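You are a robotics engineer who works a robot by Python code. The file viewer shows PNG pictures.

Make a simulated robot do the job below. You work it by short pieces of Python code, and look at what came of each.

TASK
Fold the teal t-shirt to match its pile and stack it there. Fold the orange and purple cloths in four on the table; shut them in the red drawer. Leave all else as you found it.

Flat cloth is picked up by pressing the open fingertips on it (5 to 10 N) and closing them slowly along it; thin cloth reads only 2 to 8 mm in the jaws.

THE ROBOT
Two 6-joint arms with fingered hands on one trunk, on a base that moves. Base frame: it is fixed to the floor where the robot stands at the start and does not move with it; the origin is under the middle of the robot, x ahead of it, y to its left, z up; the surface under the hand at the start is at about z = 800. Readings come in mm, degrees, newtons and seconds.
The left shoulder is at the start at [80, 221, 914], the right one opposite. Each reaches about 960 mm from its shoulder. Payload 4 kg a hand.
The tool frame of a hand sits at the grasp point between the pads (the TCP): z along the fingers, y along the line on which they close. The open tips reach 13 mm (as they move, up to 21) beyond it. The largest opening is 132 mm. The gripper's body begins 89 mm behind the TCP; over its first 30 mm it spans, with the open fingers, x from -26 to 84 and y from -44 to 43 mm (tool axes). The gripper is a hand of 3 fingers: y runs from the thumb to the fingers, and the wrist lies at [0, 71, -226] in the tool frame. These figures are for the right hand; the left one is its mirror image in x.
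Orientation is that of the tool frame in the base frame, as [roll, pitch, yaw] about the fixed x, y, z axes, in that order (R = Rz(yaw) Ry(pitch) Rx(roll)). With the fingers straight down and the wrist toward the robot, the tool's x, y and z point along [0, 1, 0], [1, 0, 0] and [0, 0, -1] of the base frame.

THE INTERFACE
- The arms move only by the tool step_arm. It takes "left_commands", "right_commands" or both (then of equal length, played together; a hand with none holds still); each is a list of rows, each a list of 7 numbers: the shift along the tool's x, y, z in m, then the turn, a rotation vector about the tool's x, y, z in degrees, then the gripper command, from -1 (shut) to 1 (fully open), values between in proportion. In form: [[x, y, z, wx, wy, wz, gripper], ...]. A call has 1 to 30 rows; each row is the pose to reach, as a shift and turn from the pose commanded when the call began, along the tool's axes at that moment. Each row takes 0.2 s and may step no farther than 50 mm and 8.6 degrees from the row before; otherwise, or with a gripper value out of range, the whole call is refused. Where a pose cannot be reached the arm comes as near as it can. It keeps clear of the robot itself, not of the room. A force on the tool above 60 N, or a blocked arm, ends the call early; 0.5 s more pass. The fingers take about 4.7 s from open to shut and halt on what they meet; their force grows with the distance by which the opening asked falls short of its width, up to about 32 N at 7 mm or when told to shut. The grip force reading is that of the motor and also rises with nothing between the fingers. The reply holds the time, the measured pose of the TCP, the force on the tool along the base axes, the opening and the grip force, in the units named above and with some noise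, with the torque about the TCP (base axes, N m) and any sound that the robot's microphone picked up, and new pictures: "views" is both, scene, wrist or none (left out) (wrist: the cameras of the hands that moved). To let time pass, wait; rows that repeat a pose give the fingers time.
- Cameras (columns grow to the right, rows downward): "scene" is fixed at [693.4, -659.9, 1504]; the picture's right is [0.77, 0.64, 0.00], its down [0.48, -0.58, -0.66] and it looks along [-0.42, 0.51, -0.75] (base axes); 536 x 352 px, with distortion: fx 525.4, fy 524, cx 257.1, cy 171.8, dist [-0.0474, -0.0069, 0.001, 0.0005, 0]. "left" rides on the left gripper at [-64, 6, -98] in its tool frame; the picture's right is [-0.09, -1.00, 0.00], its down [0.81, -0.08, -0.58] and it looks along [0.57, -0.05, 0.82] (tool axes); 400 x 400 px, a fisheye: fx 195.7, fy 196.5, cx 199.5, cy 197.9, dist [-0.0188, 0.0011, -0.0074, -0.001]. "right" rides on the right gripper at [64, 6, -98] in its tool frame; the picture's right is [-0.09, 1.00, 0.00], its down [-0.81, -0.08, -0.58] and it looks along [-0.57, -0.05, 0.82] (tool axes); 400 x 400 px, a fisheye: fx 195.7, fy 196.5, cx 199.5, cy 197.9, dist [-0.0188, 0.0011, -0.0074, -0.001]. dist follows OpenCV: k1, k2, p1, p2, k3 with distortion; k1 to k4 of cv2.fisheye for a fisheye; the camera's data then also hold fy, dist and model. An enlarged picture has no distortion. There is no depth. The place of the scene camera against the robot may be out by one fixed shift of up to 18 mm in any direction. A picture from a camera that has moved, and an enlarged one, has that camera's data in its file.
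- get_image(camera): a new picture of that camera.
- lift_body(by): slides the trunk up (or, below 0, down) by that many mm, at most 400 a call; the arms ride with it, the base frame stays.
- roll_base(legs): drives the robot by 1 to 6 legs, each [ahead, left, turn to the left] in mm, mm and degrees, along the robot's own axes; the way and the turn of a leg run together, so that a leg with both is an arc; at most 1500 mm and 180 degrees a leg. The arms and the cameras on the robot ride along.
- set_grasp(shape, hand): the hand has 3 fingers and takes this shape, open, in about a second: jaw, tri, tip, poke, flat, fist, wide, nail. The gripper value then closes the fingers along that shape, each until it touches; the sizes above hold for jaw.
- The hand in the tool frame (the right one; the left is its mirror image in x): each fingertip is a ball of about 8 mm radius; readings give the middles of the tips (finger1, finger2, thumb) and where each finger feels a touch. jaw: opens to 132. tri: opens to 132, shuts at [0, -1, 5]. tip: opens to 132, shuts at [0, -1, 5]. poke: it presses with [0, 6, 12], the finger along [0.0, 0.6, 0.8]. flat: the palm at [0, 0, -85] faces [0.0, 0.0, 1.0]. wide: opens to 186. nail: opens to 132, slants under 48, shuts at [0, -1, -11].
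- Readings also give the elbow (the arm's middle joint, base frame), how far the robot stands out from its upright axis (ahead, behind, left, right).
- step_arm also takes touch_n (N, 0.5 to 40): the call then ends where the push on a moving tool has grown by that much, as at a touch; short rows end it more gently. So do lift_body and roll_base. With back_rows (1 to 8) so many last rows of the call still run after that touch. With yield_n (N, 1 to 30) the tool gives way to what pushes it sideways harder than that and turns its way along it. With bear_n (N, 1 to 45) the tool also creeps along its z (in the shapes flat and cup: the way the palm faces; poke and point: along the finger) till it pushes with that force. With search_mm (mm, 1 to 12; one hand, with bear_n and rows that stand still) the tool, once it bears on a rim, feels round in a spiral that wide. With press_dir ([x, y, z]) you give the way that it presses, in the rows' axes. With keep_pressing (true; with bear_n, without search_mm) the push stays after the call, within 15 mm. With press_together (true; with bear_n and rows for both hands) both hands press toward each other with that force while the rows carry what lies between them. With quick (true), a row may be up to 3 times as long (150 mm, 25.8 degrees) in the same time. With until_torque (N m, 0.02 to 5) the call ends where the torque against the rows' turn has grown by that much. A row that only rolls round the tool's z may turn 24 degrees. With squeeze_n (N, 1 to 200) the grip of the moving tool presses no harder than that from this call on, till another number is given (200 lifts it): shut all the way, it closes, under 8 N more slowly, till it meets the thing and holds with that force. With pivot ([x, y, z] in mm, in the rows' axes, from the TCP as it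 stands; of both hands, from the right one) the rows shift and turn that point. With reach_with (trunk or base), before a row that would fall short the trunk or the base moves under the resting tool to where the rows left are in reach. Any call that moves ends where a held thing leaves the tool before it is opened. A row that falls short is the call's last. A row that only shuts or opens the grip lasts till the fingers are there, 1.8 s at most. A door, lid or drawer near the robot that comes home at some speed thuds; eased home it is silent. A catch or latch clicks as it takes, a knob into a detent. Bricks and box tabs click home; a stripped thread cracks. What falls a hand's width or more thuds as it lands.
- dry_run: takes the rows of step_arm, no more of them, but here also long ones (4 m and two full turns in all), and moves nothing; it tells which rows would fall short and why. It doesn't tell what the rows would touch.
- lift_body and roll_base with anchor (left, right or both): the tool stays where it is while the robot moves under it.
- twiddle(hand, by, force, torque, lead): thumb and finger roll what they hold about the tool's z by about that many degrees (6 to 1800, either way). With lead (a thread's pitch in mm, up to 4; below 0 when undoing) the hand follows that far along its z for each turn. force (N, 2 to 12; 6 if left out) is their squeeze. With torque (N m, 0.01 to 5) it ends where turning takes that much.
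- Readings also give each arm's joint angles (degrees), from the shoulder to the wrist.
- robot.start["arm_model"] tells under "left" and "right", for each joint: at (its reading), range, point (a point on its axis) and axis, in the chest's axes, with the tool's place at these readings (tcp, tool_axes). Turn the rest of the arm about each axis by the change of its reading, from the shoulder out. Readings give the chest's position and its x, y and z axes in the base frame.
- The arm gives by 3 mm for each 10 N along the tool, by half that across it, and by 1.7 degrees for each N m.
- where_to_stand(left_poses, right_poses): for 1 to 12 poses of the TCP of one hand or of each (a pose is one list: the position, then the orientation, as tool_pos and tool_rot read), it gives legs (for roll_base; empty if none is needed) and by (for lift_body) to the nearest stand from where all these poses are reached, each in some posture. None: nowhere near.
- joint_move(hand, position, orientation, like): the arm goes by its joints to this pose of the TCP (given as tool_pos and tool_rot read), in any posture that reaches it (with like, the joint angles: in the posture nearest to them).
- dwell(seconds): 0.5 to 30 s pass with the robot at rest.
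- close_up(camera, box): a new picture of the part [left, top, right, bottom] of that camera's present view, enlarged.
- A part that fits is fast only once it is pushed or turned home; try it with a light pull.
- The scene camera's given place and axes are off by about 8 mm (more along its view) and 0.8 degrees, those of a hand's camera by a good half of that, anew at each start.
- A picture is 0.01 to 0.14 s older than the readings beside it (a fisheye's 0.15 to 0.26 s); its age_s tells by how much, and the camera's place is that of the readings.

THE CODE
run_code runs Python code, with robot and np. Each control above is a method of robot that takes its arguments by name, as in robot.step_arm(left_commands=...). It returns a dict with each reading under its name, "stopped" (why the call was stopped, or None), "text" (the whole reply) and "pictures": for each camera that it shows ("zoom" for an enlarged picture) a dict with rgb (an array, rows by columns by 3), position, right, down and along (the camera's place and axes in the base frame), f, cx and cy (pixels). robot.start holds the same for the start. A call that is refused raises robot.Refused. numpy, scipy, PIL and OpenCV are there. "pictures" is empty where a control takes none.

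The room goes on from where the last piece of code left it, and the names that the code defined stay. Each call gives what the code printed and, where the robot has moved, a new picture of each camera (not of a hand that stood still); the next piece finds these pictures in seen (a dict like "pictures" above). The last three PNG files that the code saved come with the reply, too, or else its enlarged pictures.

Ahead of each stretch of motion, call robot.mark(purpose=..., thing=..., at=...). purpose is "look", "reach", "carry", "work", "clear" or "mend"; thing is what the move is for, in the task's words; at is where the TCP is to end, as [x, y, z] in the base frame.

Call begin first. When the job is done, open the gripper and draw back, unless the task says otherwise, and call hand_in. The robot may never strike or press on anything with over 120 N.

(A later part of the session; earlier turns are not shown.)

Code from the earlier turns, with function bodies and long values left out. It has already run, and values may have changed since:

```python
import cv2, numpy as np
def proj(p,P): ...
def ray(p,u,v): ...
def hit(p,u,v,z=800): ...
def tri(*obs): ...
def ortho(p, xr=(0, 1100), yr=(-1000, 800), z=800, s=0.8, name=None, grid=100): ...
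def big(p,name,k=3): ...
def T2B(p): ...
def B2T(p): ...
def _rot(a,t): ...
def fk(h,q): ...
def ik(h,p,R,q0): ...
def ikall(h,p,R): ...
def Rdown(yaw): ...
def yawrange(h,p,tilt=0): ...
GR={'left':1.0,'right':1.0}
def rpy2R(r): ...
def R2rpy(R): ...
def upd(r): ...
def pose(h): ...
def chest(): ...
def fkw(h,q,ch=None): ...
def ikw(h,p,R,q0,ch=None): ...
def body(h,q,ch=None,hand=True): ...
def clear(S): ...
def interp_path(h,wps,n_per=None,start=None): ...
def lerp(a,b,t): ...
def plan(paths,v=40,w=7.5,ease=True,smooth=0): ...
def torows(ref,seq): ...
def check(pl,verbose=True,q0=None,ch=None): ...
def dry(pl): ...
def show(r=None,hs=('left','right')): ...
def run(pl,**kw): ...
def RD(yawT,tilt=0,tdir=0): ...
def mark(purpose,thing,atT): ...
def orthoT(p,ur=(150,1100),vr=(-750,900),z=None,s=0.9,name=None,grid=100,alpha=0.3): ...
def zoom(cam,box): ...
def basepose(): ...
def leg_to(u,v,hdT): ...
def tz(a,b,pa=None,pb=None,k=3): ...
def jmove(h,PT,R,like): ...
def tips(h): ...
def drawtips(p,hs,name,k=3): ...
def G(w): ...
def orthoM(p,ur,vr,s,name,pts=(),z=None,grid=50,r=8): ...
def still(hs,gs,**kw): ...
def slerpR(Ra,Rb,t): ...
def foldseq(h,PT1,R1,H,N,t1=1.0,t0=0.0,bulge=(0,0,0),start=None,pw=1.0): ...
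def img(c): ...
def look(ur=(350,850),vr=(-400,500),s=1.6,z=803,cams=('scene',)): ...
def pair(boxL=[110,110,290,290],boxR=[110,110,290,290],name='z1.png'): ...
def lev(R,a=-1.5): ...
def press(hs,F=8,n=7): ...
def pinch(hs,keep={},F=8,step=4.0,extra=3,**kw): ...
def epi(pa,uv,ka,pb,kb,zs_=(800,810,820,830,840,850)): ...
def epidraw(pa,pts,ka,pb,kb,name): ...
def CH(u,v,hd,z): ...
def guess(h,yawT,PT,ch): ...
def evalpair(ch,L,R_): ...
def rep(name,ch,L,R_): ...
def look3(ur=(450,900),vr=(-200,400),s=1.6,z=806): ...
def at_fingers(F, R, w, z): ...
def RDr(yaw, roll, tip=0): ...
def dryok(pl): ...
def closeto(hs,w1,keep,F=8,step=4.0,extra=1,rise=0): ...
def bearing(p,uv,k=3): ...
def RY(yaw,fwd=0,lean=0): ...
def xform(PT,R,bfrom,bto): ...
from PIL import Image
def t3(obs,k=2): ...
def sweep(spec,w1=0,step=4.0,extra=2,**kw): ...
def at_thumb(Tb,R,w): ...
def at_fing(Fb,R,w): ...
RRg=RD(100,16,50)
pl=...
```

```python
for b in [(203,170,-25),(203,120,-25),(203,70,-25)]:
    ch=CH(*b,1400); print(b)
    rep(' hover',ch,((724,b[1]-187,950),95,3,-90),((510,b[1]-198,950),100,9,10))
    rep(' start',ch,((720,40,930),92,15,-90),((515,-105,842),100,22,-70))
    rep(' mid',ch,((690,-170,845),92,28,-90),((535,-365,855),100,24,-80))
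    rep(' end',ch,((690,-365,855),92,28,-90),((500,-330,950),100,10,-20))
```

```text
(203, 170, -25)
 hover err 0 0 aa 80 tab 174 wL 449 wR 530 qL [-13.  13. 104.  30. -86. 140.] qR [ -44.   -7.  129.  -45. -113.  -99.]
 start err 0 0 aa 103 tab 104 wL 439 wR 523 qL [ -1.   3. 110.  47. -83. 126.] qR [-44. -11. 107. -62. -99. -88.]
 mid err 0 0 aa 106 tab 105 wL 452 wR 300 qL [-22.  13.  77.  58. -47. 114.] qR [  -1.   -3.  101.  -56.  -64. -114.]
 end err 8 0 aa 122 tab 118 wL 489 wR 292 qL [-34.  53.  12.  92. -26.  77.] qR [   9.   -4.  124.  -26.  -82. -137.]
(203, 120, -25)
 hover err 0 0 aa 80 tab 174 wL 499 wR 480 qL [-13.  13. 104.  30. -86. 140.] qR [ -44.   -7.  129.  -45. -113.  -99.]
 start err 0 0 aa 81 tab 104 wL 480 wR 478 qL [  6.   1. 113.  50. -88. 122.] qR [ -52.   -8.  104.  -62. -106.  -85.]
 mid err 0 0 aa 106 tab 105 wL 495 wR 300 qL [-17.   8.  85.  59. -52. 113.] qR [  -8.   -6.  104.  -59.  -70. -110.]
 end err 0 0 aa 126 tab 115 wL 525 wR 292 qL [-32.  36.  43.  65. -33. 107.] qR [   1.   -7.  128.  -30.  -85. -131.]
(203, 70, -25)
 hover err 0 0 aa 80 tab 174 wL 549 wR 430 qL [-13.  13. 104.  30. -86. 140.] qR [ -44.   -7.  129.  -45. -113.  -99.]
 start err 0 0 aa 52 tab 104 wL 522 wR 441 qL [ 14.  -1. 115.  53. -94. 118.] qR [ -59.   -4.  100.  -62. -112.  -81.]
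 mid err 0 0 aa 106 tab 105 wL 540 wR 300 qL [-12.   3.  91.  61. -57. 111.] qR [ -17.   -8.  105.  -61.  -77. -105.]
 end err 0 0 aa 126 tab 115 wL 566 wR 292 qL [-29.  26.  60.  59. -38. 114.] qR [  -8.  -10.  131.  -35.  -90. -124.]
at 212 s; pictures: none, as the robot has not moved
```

```python
mark('reach','teal t-shirt',[510,-88,950])
r=upd(robot.roll_base(legs=[leg_to(203,110,-25)])); show(r)
C_l=img('left'); C_r=img('right'); C_s=img('scene')
for i,p in enumerate([C_l,C_r]): orthoT(p,ur=(420,800),vr=(-400,100),s=2.4,name=f'o{i+1}.png',grid=50,z=815,alpha=0.2)
Zr=zoom('right',[40,70,220,250]); Zl=zoom('left',[190,70,370,250])
Image.fromarray(np.hstack([Zl['rgb'],Zr['rgb']])).resize((1600,800),Image.LANCZOS).save('z1.png')
```

```text
left T [722.8 -82.6 949.8] yaw 95 z [   0.   -5. -100.] F [-1.4  2.1 -0.4] w 36.3 gf 0.2 q [-13.  13. 105.  30. -86. 140.]
right T [507.9 -92.1 949.5] yaw 100 z [ 15.   3. -99.] F [ 0.5 -0.1  0.5] w 36.5 gf 0.1 q [ -44.   -8.  130.  -45. -113.  -99.]
t 214.4 chestT [ 204.8  107.7 1400.1] base [228.0, 21.3, -48.4]
at 214 s; pictures: scene, right, left, o1.png, o2.png, z1.png
```

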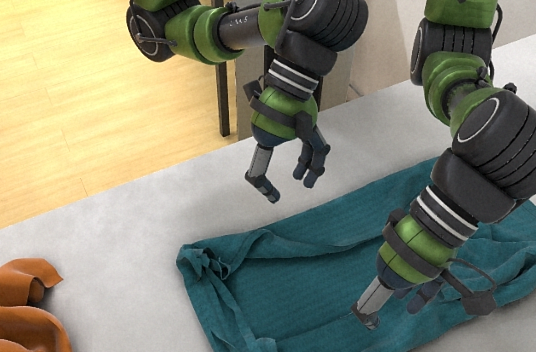

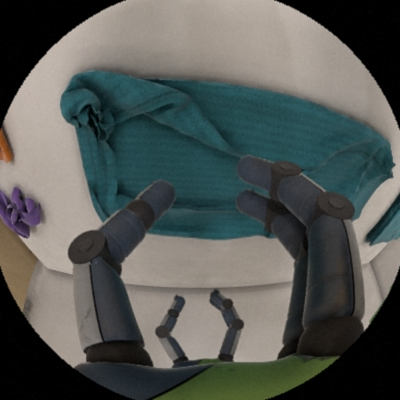

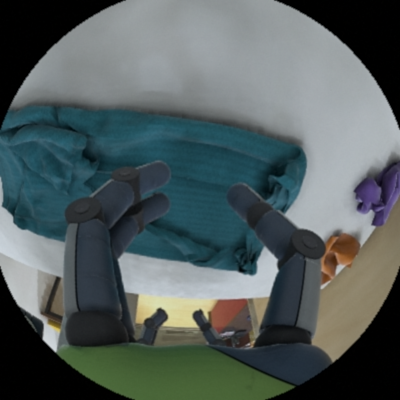

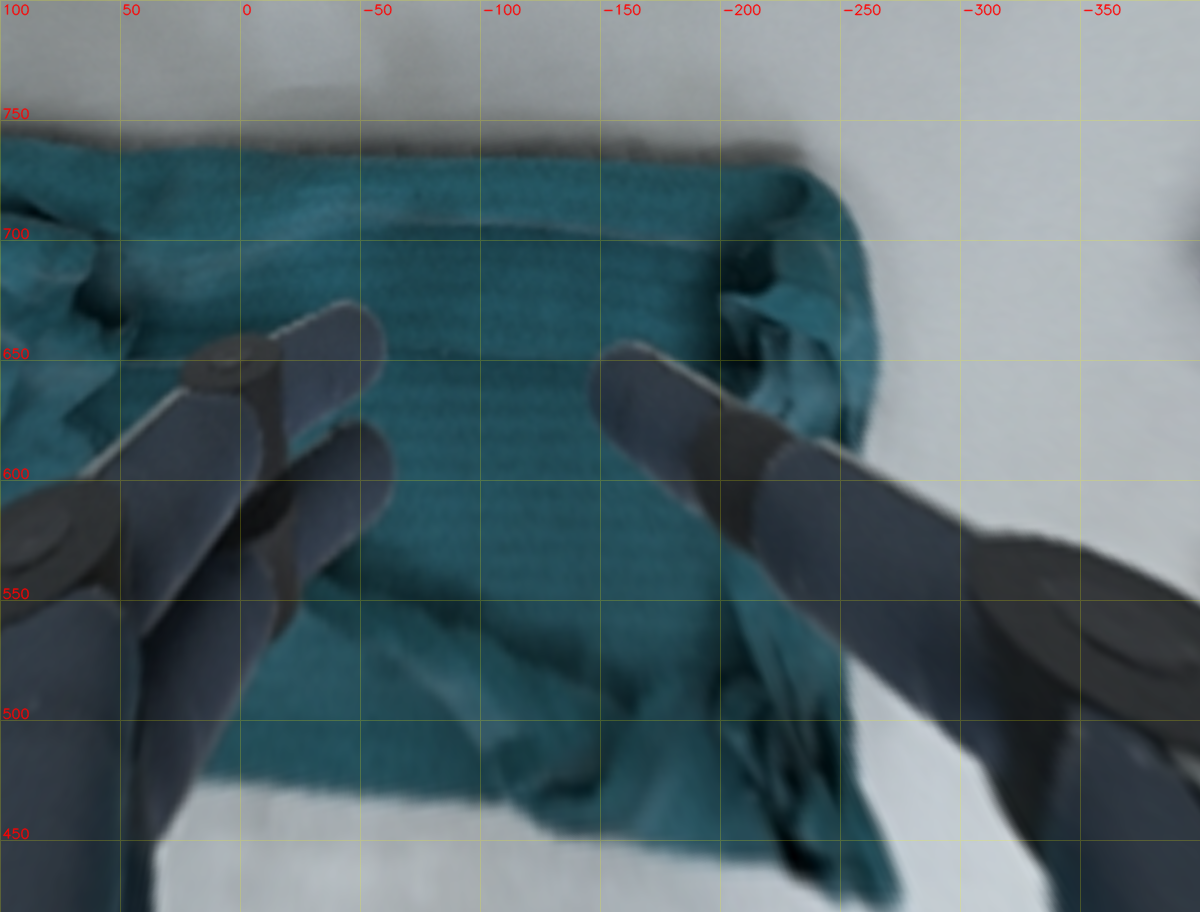

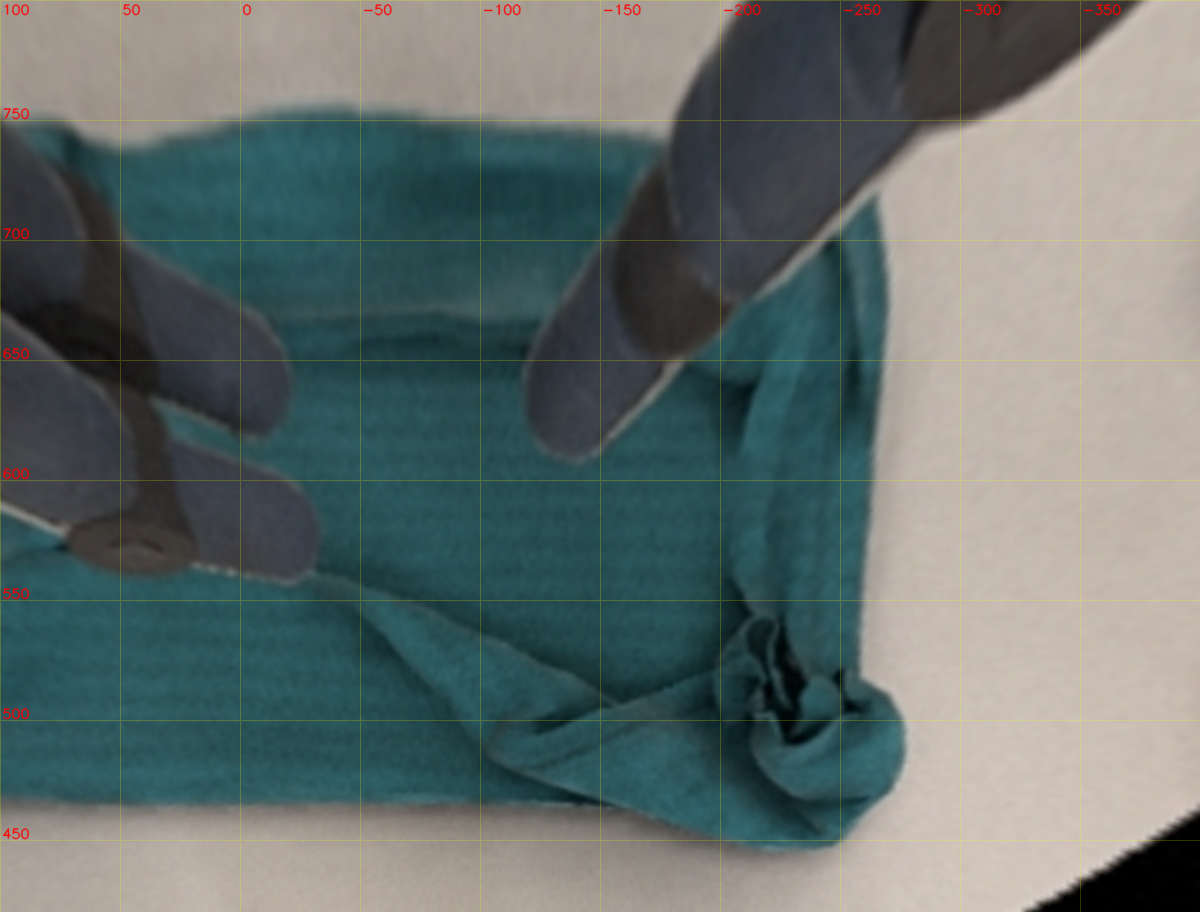

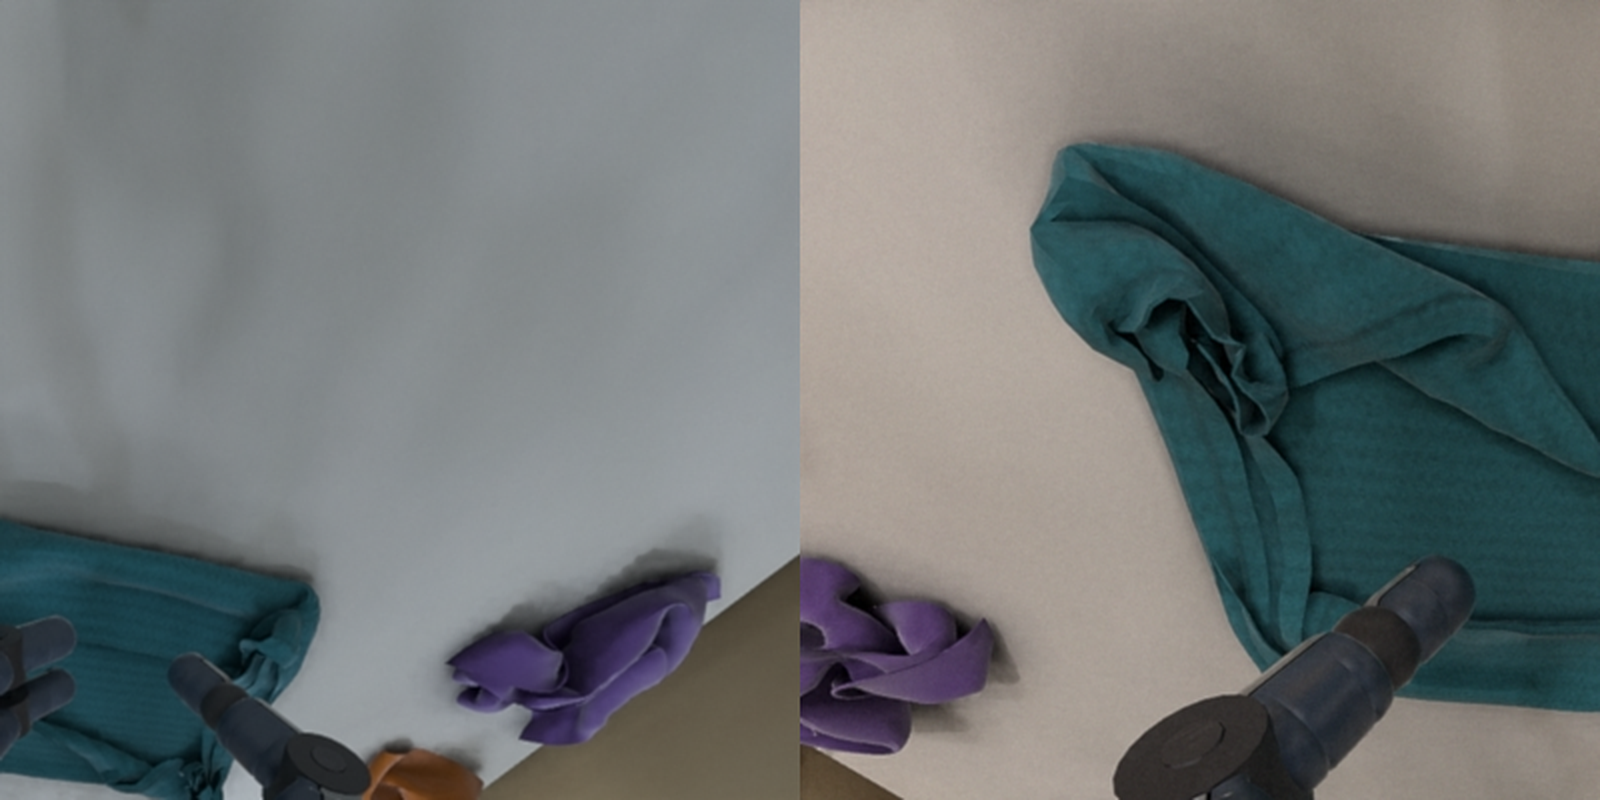

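```python
RLb=RD(92,30,-88); RRb=RD(102,28,-74); wb=72; g=G(wb)
def FP(F,R,w=wb): return T2B(at_fing(F,R,w))
pl=plan({'right':[(FP([484,-62,846],RRb),RRb,g),(FP([486,-72,820],RRb),RRb,g),(FP([503,-160,821],RRb),RRb,g),(FP([515,-250,827],RRb),RRb,g),(FP([522,-350,832],RRb),RRb,g),(T2B([505,-365,905]),RD(102,18,-50),g),(T2B([495,-340,955]),RD(100,10,-20),G(50))],
         'left':[(T2B([722,10,945]),RD(93,14,-90),g),(T2B([720,10,935]),RD(93,18,-90),g),(T2B([700,-70,905]),RD(92,24,-90),g),(FP([672,-120,845],RLb),RLb,g),(FP([668,-172,819],RLb),RLb,g),(FP([672,-260,826],RLb),RLb,g),(FP([678,-345,833],RLb),RLb,g)]},v=26,w=7,smooth=1)
check(pl)
mark('work','teal t-shirt',at_fing([678,-345,833],RLb,wb))
print(dryok(pl))
```

```text
right rows 25 ikerr 0.0 jump 7 clear {'table': 105, 'wallL': 694, 'wallR': 279, 'wallB': 499} 
   qmin [ -60.  -13.  104.  -69. -113. -131.] qmax [  2.  -8. 130. -30. -65. -85.] end [   2.   -8.  130.  -30.  -86. -131.]
left rows 25 ikerr 0.0 jump 6 clear {'table': 105, 'wallL': 494, 'wallR': 296, 'wallB': 246} 
   qmin [-33.   0.  48.  32. -87. 107.] qmax [  4.  33. 113.  65. -31. 138.] end [-33.  33.  48.  65. -31. 107.]
   arm-arm 45
True
at 214 s; pictures: scene
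```

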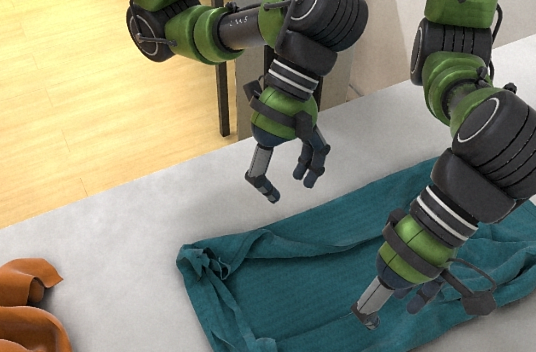

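```python
vs=[B2T(a[0])[1] for a in pl['right']]; print(np.round(vs))
k=next(i for i,v in enumerate(vs) if v<-235)+1
pl_rest={h:pl[h][k:] for h in pl}
r=run({h:pl[h][:k] for h in pl}); show(r); pair([60,60,340,340],[60,60,340,340]); look(ur=(400,800),vr=(-420,380),s=1.7,z=810)
```

```text
[ -93.  -94.  -95.  -97. -101. -112. -133. -158. -182. -206. -230. -253. -277. -301. -326. -351. -371. -379. -376. -370. -364. -357. -350. -344. -340.]
left T [ 682.6 -123.6  883.7] yaw 92 z [  1. -47. -88.] F [-2.4  4.9 -0.7] w 71.1 gf 0.0 q [-12.   1. 100.  57. -60. 118.]
right T [ 517.2 -252.1  850.4] yaw 101 z [ 13. -45. -88.] F [-0.3  0.4  1.3] w 71.5 gf 0.1 q [-32. -13. 108. -67. -86. -95.]
t 217.4 chestT [ 204.4  109.1 1400.1] base [228.1, 21.4, -48.4]
at 218 s; pictures: scene, right, left, z1.png, o1.png
```

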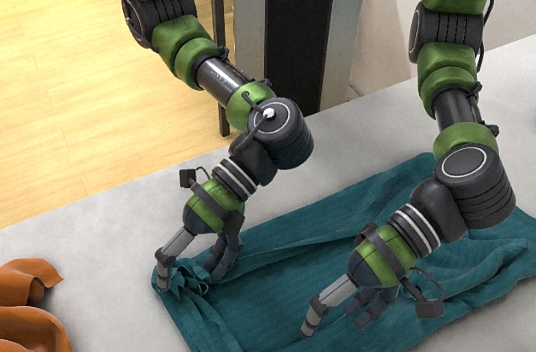

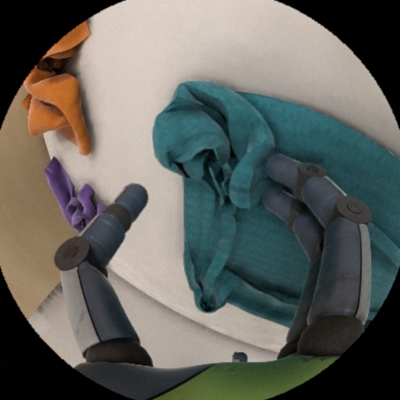

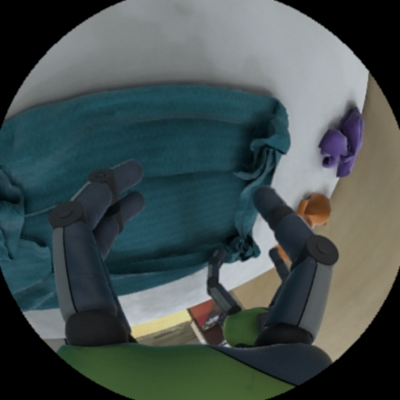

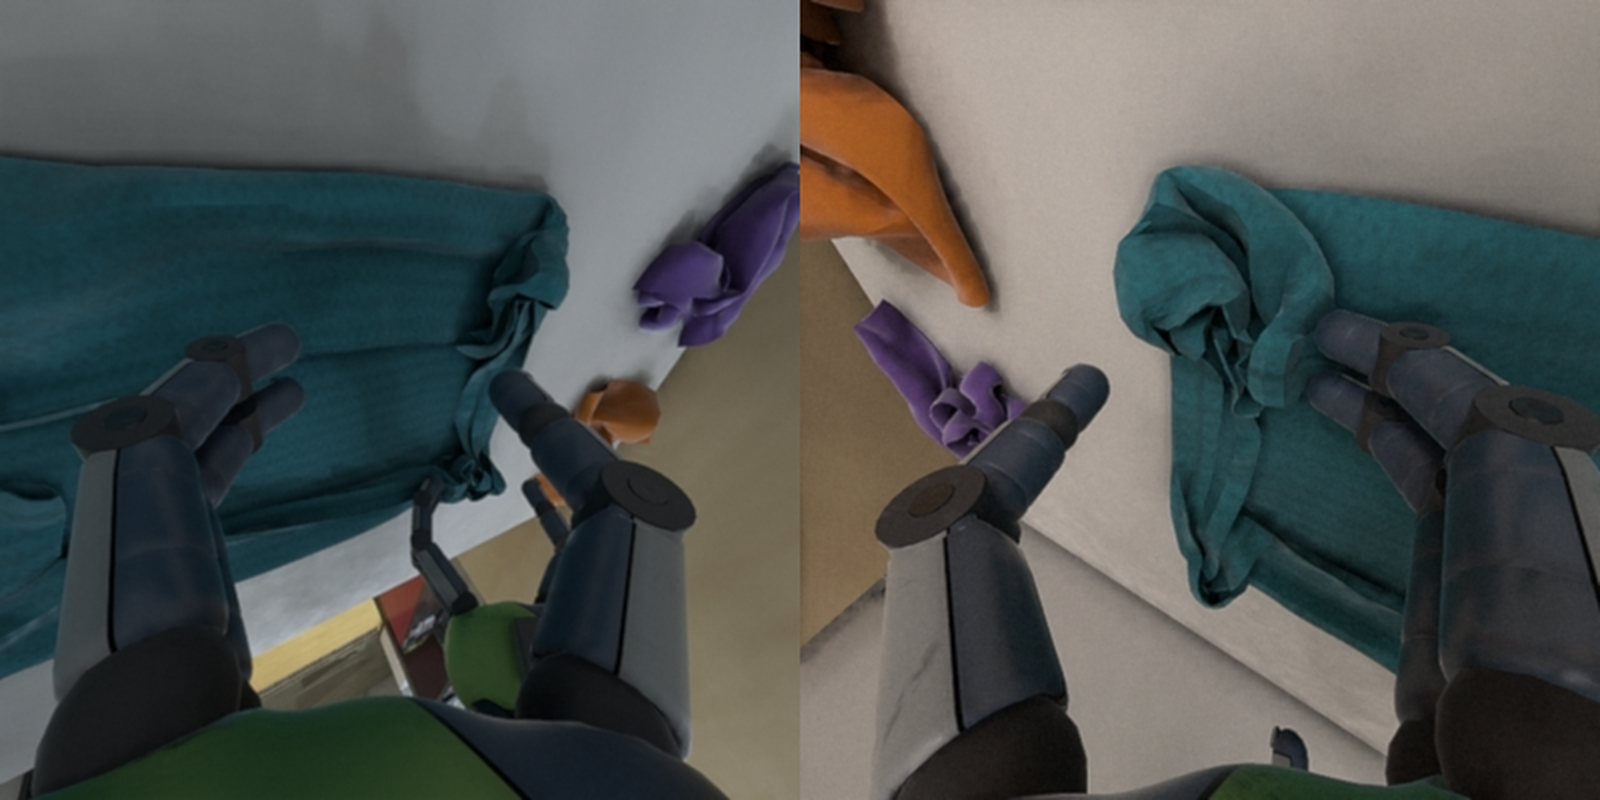

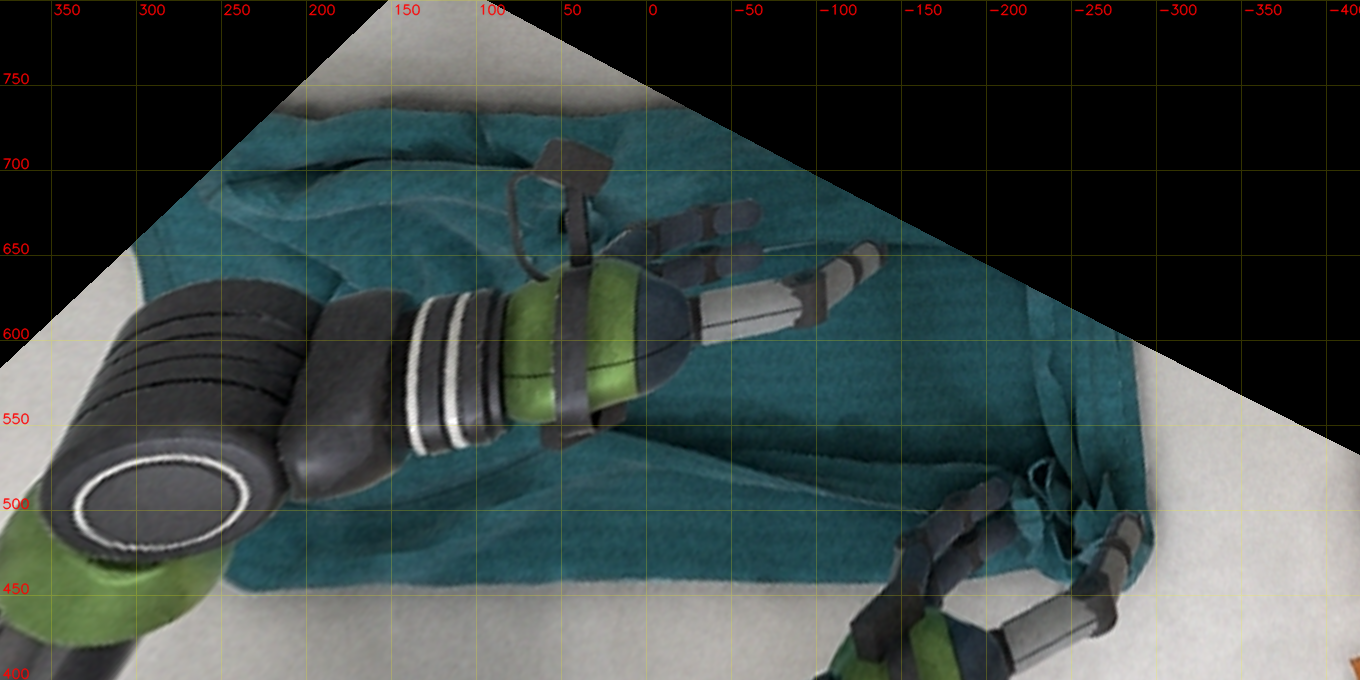

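```python
RLa=RD(100,0,0)
pl=plan({'left':[(T2B([600,10,900]),RD(98,8,-90),G(60)),(T2B([540,45,860]),RLa,G(60)),(T2B([535,45,824]),RLa,G(60))]},v=35,smooth=1)
pR,RR=pose('right'); c=check({'left':pl['left'],'right':[(pR,RR,GR['right'])]*len(pl['left'])})
mark('work','teal t-shirt',[535,45,822])
if dryok(pl):
    r=run(pl); r=still(['left'],[G(60)]*4,bear_n=6,keep_pressing=True); show(r)
```

```text
left rows 10 ikerr 0.0 jump 5 clear {'table': 99, 'wallL': 390, 'wallR': 561, 'wallB': 295} 
   qmin [-21. -24. 103.  23. -75. 120.] qmax [-11.  -1. 127.  54. -62. 143.] end [-21. -24. 122.  23. -64. 143.]
right rows 10 ikerr 0.0 jump 0 clear {'table': 110, 'wallL': 846, 'wallR': 419, 'wallB': 508} 
   qmin [-32. -13. 108. -67. -86. -95.] qmax [-32. -13. 108. -67. -86. -95.] end [-32. -13. 108. -67. -86. -95.]
   arm-arm 37
left T [535.1  44.6 817.1] yaw 100 z [   1.    0. -100.] F [-0.5  3.   6.9] w 59.8 gf 0.1 q [-22. -25. 121.  23. -63. 142.]
right T [ 516.9 -252.2  850.7] yaw 101 z [ 13. -45. -88.] F [-0.7  0.4  1.1] w 71.5 gf 0.1 q [-32. -13. 108. -68. -86. -95.]
t 221.8 chestT [ 203.2  110.  1400.3] base [228.1, 21.4, -48.4]
at 222 s; pictures: scene, left
```

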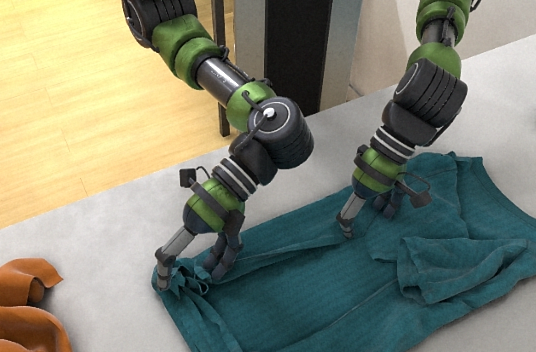

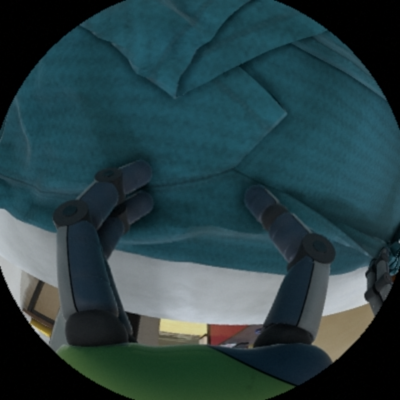

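```python
RRb2=RD(102,33,-76)
pl=plan({'right':[(FP([520,-280,826],RRb),RRb,g),(FP([530,-335,829],RRb2),RRb2,g),(FP([536,-378,838],RRb2),RRb2,g),(T2B([545,-395,915]),RRb2,g)]},v=18,smooth=1)
check(pl)
mark('work','teal t-shirt',[545,-395,915])
if dryok(pl):
    r=run(pl,touch_n=None) if False else run(pl); show(r); big(zoom('scene',[90,200,320,352]),'z1.png',2); big(zoom('right',[150,60,390,300]),'z2.png',2)
```

```text
right rows 14 ikerr 0.0 jump 3 clear {'table': 110, 'wallL': 855, 'wallR': 274, 'wallB': 481} 
   qmin [ -30.  -13.  102.  -69.  -84. -112.] qmax [ -7.  -7. 110. -65. -63. -96.] end [  -9.   -7.  110.  -65.  -67. -112.]
left T [535.   44.1 817.3] yaw 100 z [   0.    0. -100.] F [-0.1  3.2  5.9] w 60.1 gf 0.0 q [-22. -24. 121.  23. -63. 142.]
right T [ 546.4 -394.8  915. ] yaw 102 z [ 13. -53. -84.] F [-0.3 -0.5  1.1] w 71.5 gf 0.0 q [  -9.   -7.  110.  -65.  -68. -112.]
t 225.2 chestT [ 203.7  109.6 1400.2] base [228.1, 21.4, -48.4]
at 225 s; pictures: scene, right, z1.png, z2.png
```

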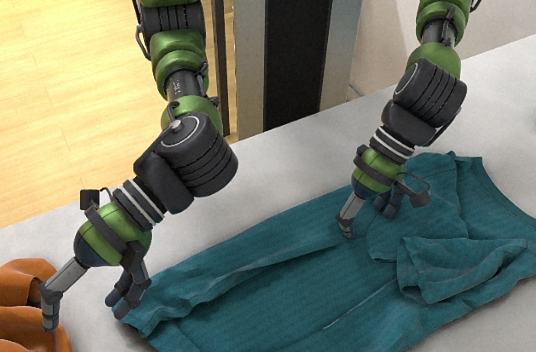

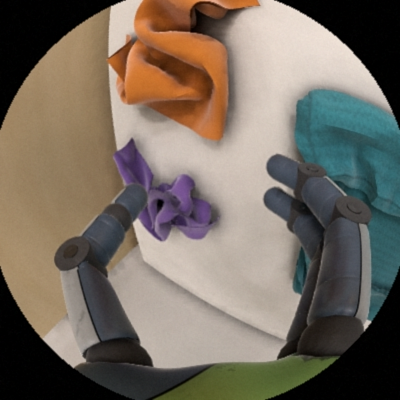

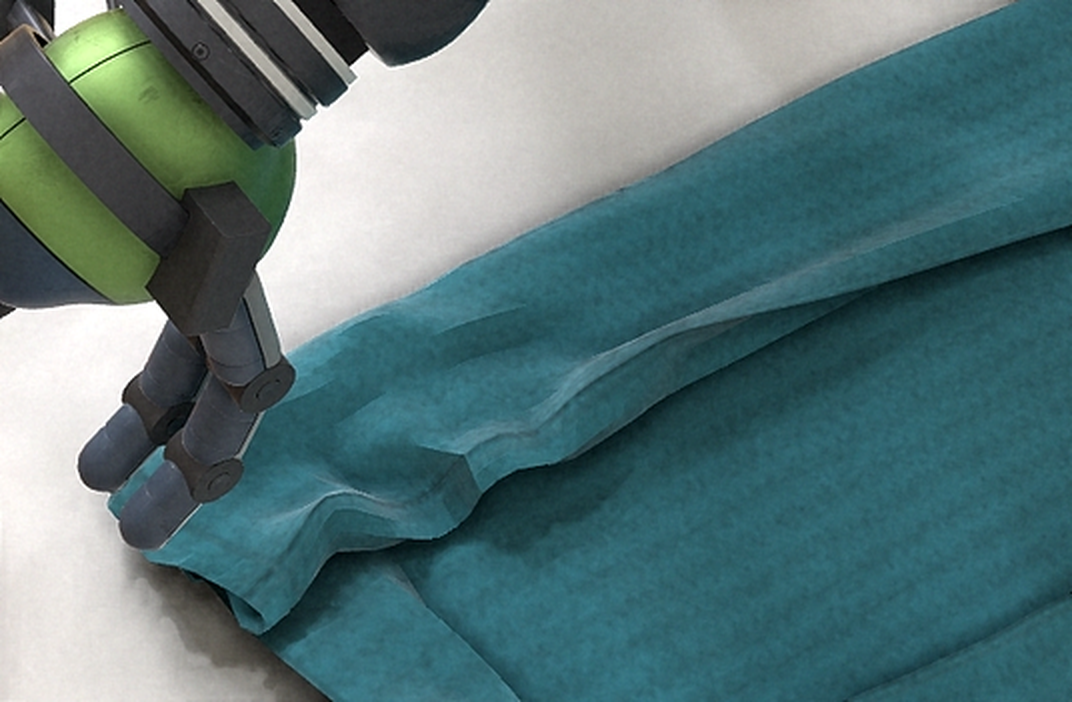

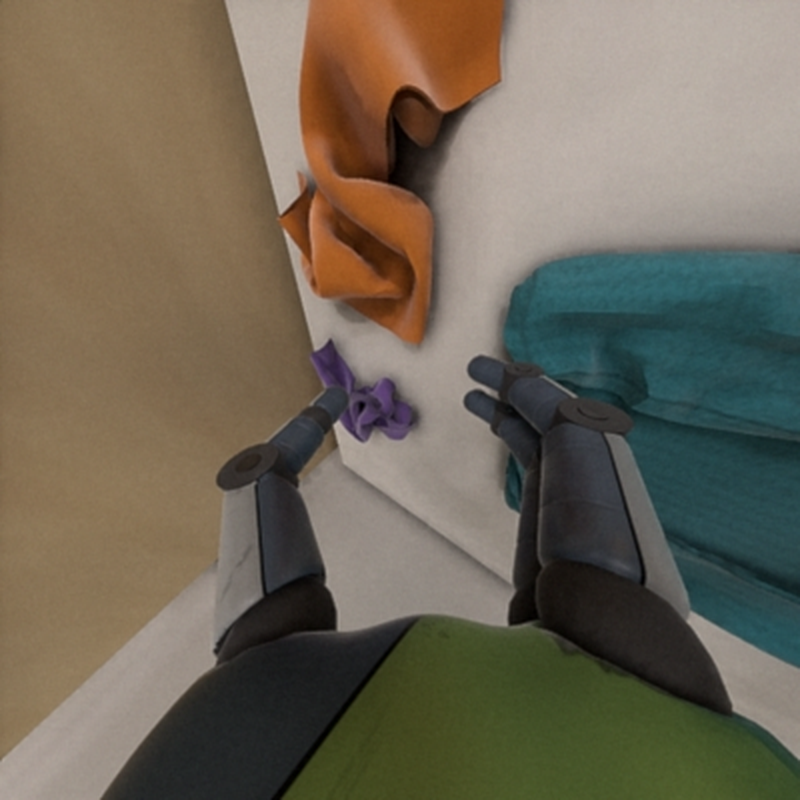

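```python
RRb3=RD(98,28,-84)
pl=plan({'left':[(T2B([538,50,865]),None,None),(T2B([610,150,880]),RD(96),None),(T2B([650,195,865]),None,None),(T2B([652,200,828]),None,None)],
         'right':[(T2B([560,-370,925]),None,None),(T2B([610,-270,925]),None,None),(T2B([635,-225,915]),RRb3,None),(FP([645,-175,868],RRb3),RRb3,None)]},v=38,smooth=1)
check(pl)
mark('work','teal t-shirt',[652,200,824])
if dryok(pl):
    r=run(pl); r=still(['left'],[G(60)]*4,bear_n=6,keep_pressing=True); show(r)
    D_r=img('right'); orthoT(D_r,ur=(420,800),vr=(-420,-100),s=2.6,name='o1.png',grid=50,z=815,alpha=0.2); big(zoom('right',[70,70,330,330]),'z2.png',2)
```

```text
left rows 9 ikerr 0.0 jump 9 clear {'table': 103, 'wallL': 391, 'wallR': 661, 'wallB': 316} 
   qmin [-21. -24. 116.  23. -95. 102.] qmax [ 24. -16. 129.  40. -67. 143.] end [ 24. -16. 116.  40. -93. 102.]
right rows 9 ikerr 0.0 jump 5 clear {'table': 153, 'wallL': 800, 'wallR': 297, 'wallB': 364} 
   qmin [ -35.   -6.   88.  -71.  -96. -111.] qmax [-11.  12. 110. -66. -69. -99.] end [-35.  12.  88. -68. -96. -99.]
   arm-arm 140
left T [652.  201.2 817.4] yaw 96 z [   1.   -0. -100.] F [-1.7  2.4  1.5] w 60.3 gf 0.1 q [ 24. -17. 115.  40. -92. 101.]
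right T [ 650.4 -211.5  893.6] yaw 98 z [  5. -46. -88.] F [-0.6 -0.3  1.4] w 71.5 gf 0.1 q [-35.  11.  88. -68. -96. -99.]
t 229.0 chestT [ 204.6  110.  1400.2] base [228.1, 21.4, -48.4]
at 229 s; pictures: scene, right, left, o1.png, z2.png
```

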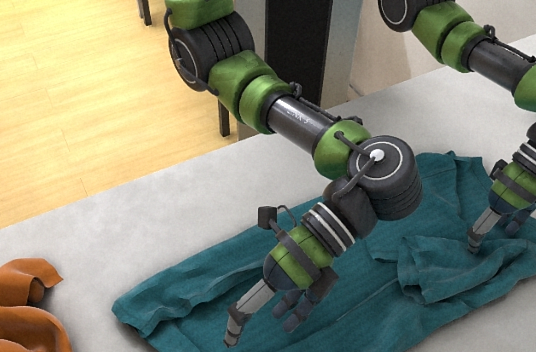

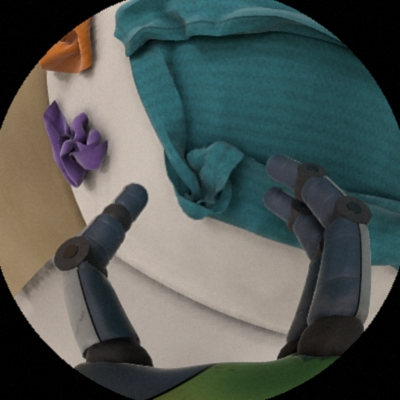

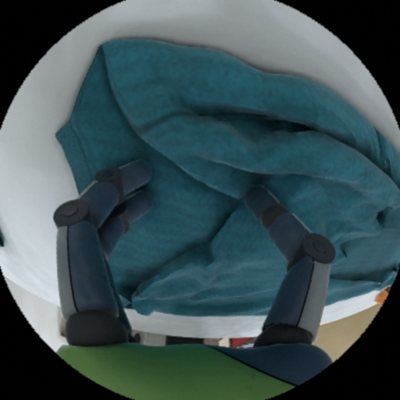

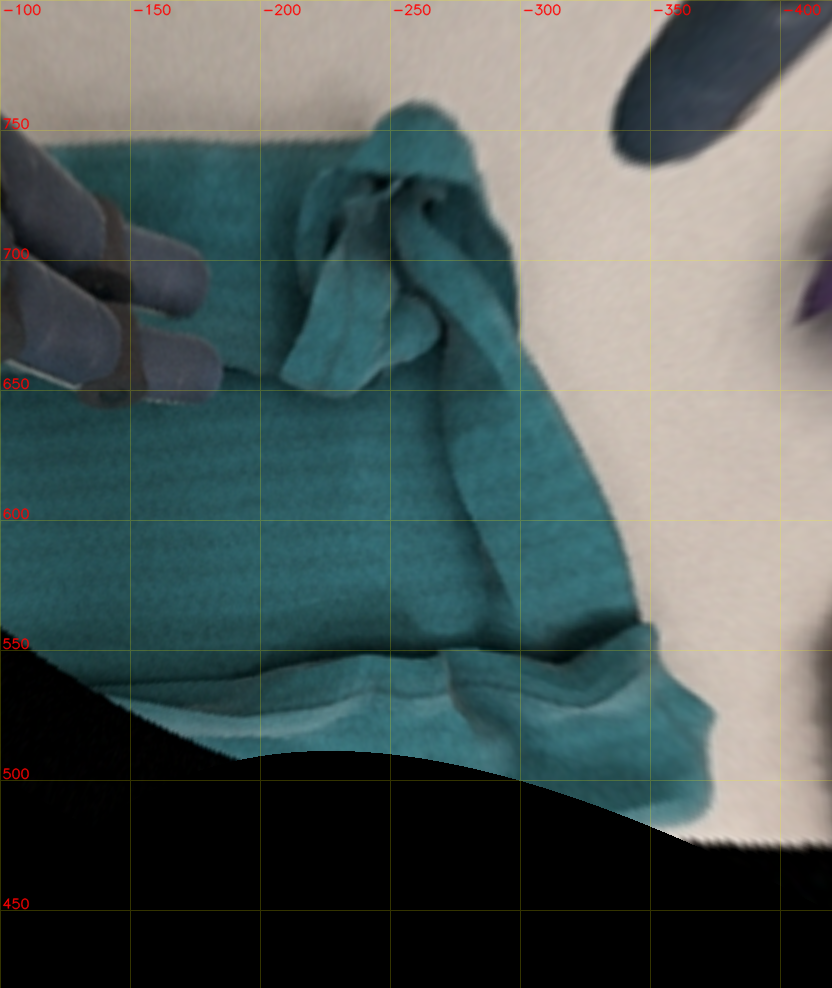

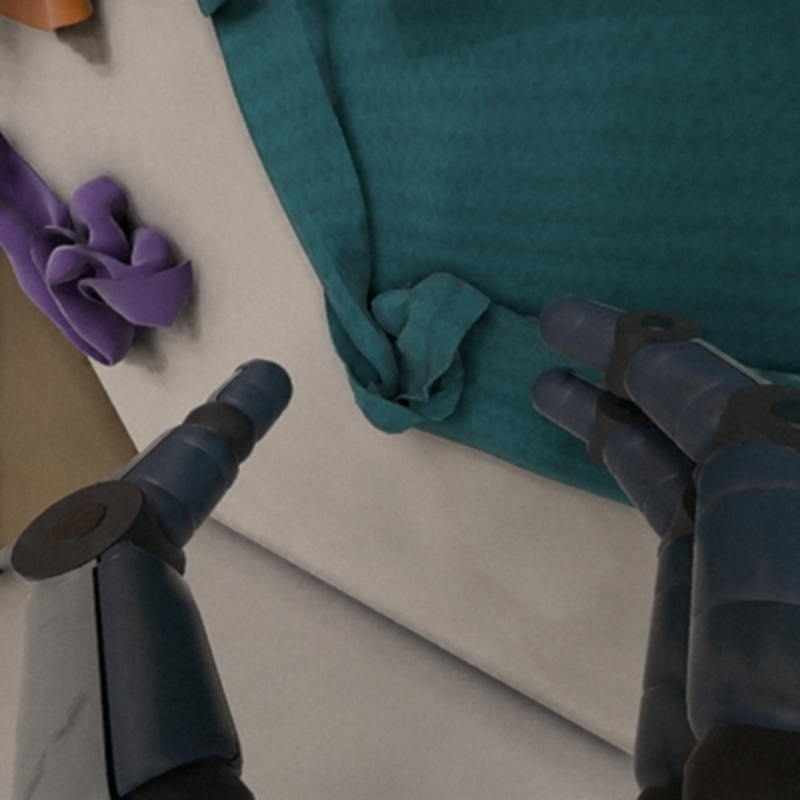

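```python
RRb4=RD(98,34,-84)
pl=plan({'right':[(FP([668,-186,820],RRb3),RRb3,g),(FP([670,-240,821],RRb3),RRb3,g),(FP([672,-300,826],RRb4),RRb4,g),(FP([674,-345,830],RRb4),RRb4,g),(FP([674,-375,840],RRb4),RRb4,g),(T2B([650,-370,930]),RD(98,22,-80),g),(T2B([560,-330,950]),RD(100,10,-30),G(44))]},v=22,smooth=1)
check(pl)
mark('work','teal t-shirt',[560,-330,950])
if dryok(pl):
    r=run(pl); show(r)
    D_r=img('right'); orthoT(D_r,ur=(420,800),vr=(-440,-100),s=2.6,name='o1.png',grid=50,z=812,alpha=0.2); big(zoom('right',[70,50,330,310]),'z2.png',2)
```

```text
right rows 21 ikerr 0.0 jump 6 clear {'table': 106, 'wallL': 804, 'wallR': 280, 'wallB': 337} 
   qmin [ -35.    0.   73.  -74.  -95. -126.] qmax [ -5.  16. 120. -36. -72. -92.] end [  -5.    0.  120.  -36.  -88. -126.]
left T [651.9 200.9 816.7] yaw 96 z [   1.   -1. -100.] F [-2.   3.8  6.5] w 60.1 gf 0.2 q [ 24. -17. 115.  40. -92. 100.]
right T [ 560.  -329.3  950. ] yaw 99 z [ 15.  -9. -98.] F [ 0.4 -0.6  1.2] w 44.0 gf 0.1 q [  -6.   -0.  120.  -36.  -88. -126.]
t 233.8 chestT [ 203.6  109.7 1400.2] base [228.1, 21.4, -48.4]
at 234 s; pictures: scene, right, o1.png, z2.png
```

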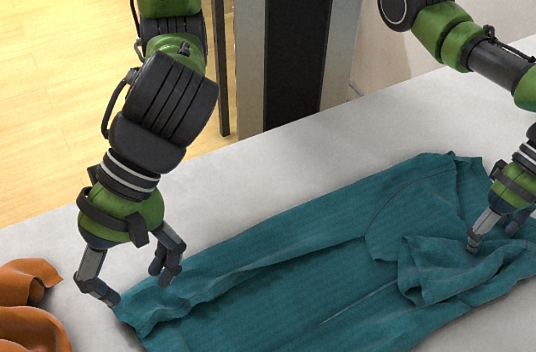

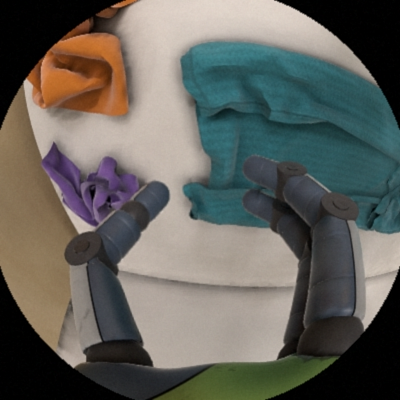

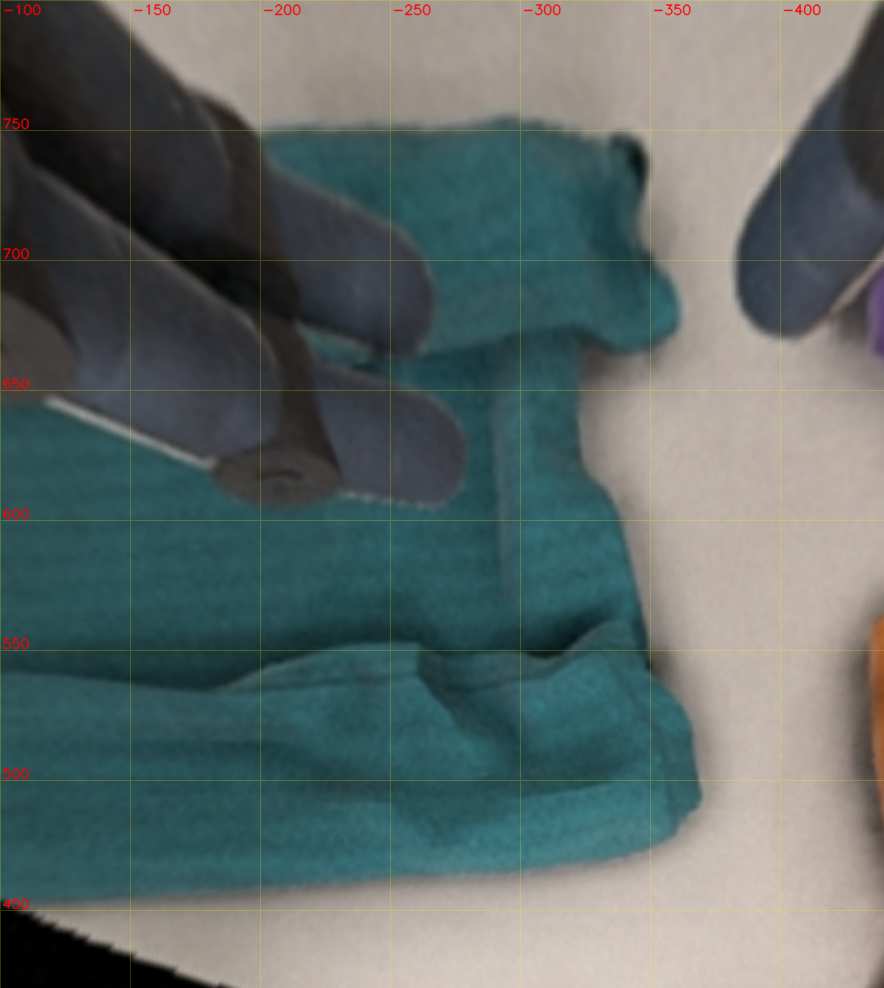

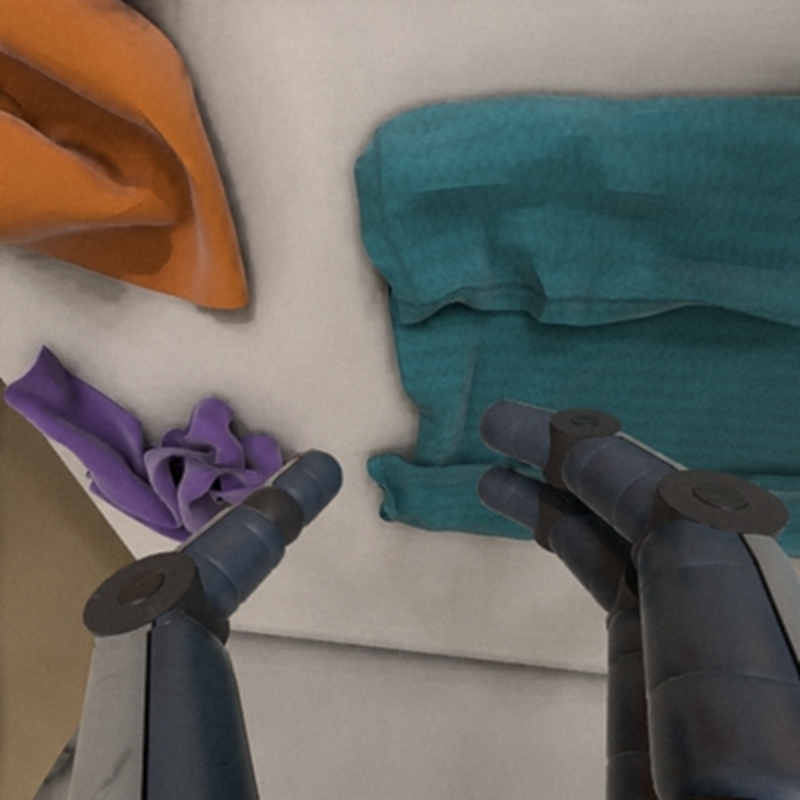

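```python
RLh=lev(RD(92),-1.0); RRh=lev(RDr(97,4),-1.0)
PLh=at_thumb([712,-340,872],RLh,40); PRh=at_thumb([500,-362,872],RRh,40); print(PLh,PRh)
pl=plan({'left':[(T2B([655,195,885]),None,G(55)),(T2B([700,-60,930]),RD(94),G(44)),(T2B(PLh+[0,40,40]),RLh,G(40)),(T2B(PLh),RLh,G(40))],
         'right':[(T2B([550,-332,945]),None,G(40)),(T2B([520,-336,920]),RRh,None),(T2B(PRh+[0,0,12]),None,None),(T2B(PRh),None,None)]},v=44,smooth=1)
check(pl)
mark('reach','teal t-shirt',PLh)
if dryok(pl):
    r=run(pl); show(r)
    E_l=img('left'); E_r=img('right')
    orthoM(E_l,(620,780),(-400,-240),5,'o1.png',pts=[B2T(t) for t in tips('left')],z=810,grid=20)
    orthoM(E_r,(430,590),(-410,-250),5,'o2.png',pts=[B2T(t) for t in tips('right')],z=810,grid=20)
    pair([90,90,310,310],[90,90,310,310])
```

```text
[ 711.  -311.1  876.5] [ 496.2 -333.3  876.5]
left rows 15 ikerr 0.0 jump 12 clear {'table': 117, 'wallL': 469, 'wallR': 301, 'wallB': 257} 
   qmin [-32. -16.  45.  22. -97. 104.] qmax [ 24.  43. 124.  40. -56. 144.] end [-32.  43.  45.  23. -56. 141.]
right rows 15 ikerr 0.0 jump 1 clear {'table': 148, 'wallL': 873, 'wallR': 276, 'wallB': 472} 
   qmin [  -5.   -7.  117.  -36.  -91. -128.] qmax [   2.   -0.  121.  -30.  -84. -126.] end [   2.   -7.  117.  -30.  -84. -126.]
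   arm-arm 91
left T [ 710.1 -311.5  871.3] yaw 92 z [  -1.    2. -100.] F [-1.3  2.9 -0.4] w 39.6 gf 0.0 q [-32.  42.  46.  23. -56. 142.]
right T [ 496.5 -334.3  876.5] yaw 97 z [   7.    2. -100.] F [ 0.2 -0.3  0.8] w 42.0 gf 0.0 q [   1.   -8.  117.  -30.  -84. -126.]
t 238.3 chestT [ 205.1  107.5 1400.1] base [228.1, 21.4, -48.4]
at 238 s; pictures: scene, right, left, o1.png, o2.png, z1.png
```

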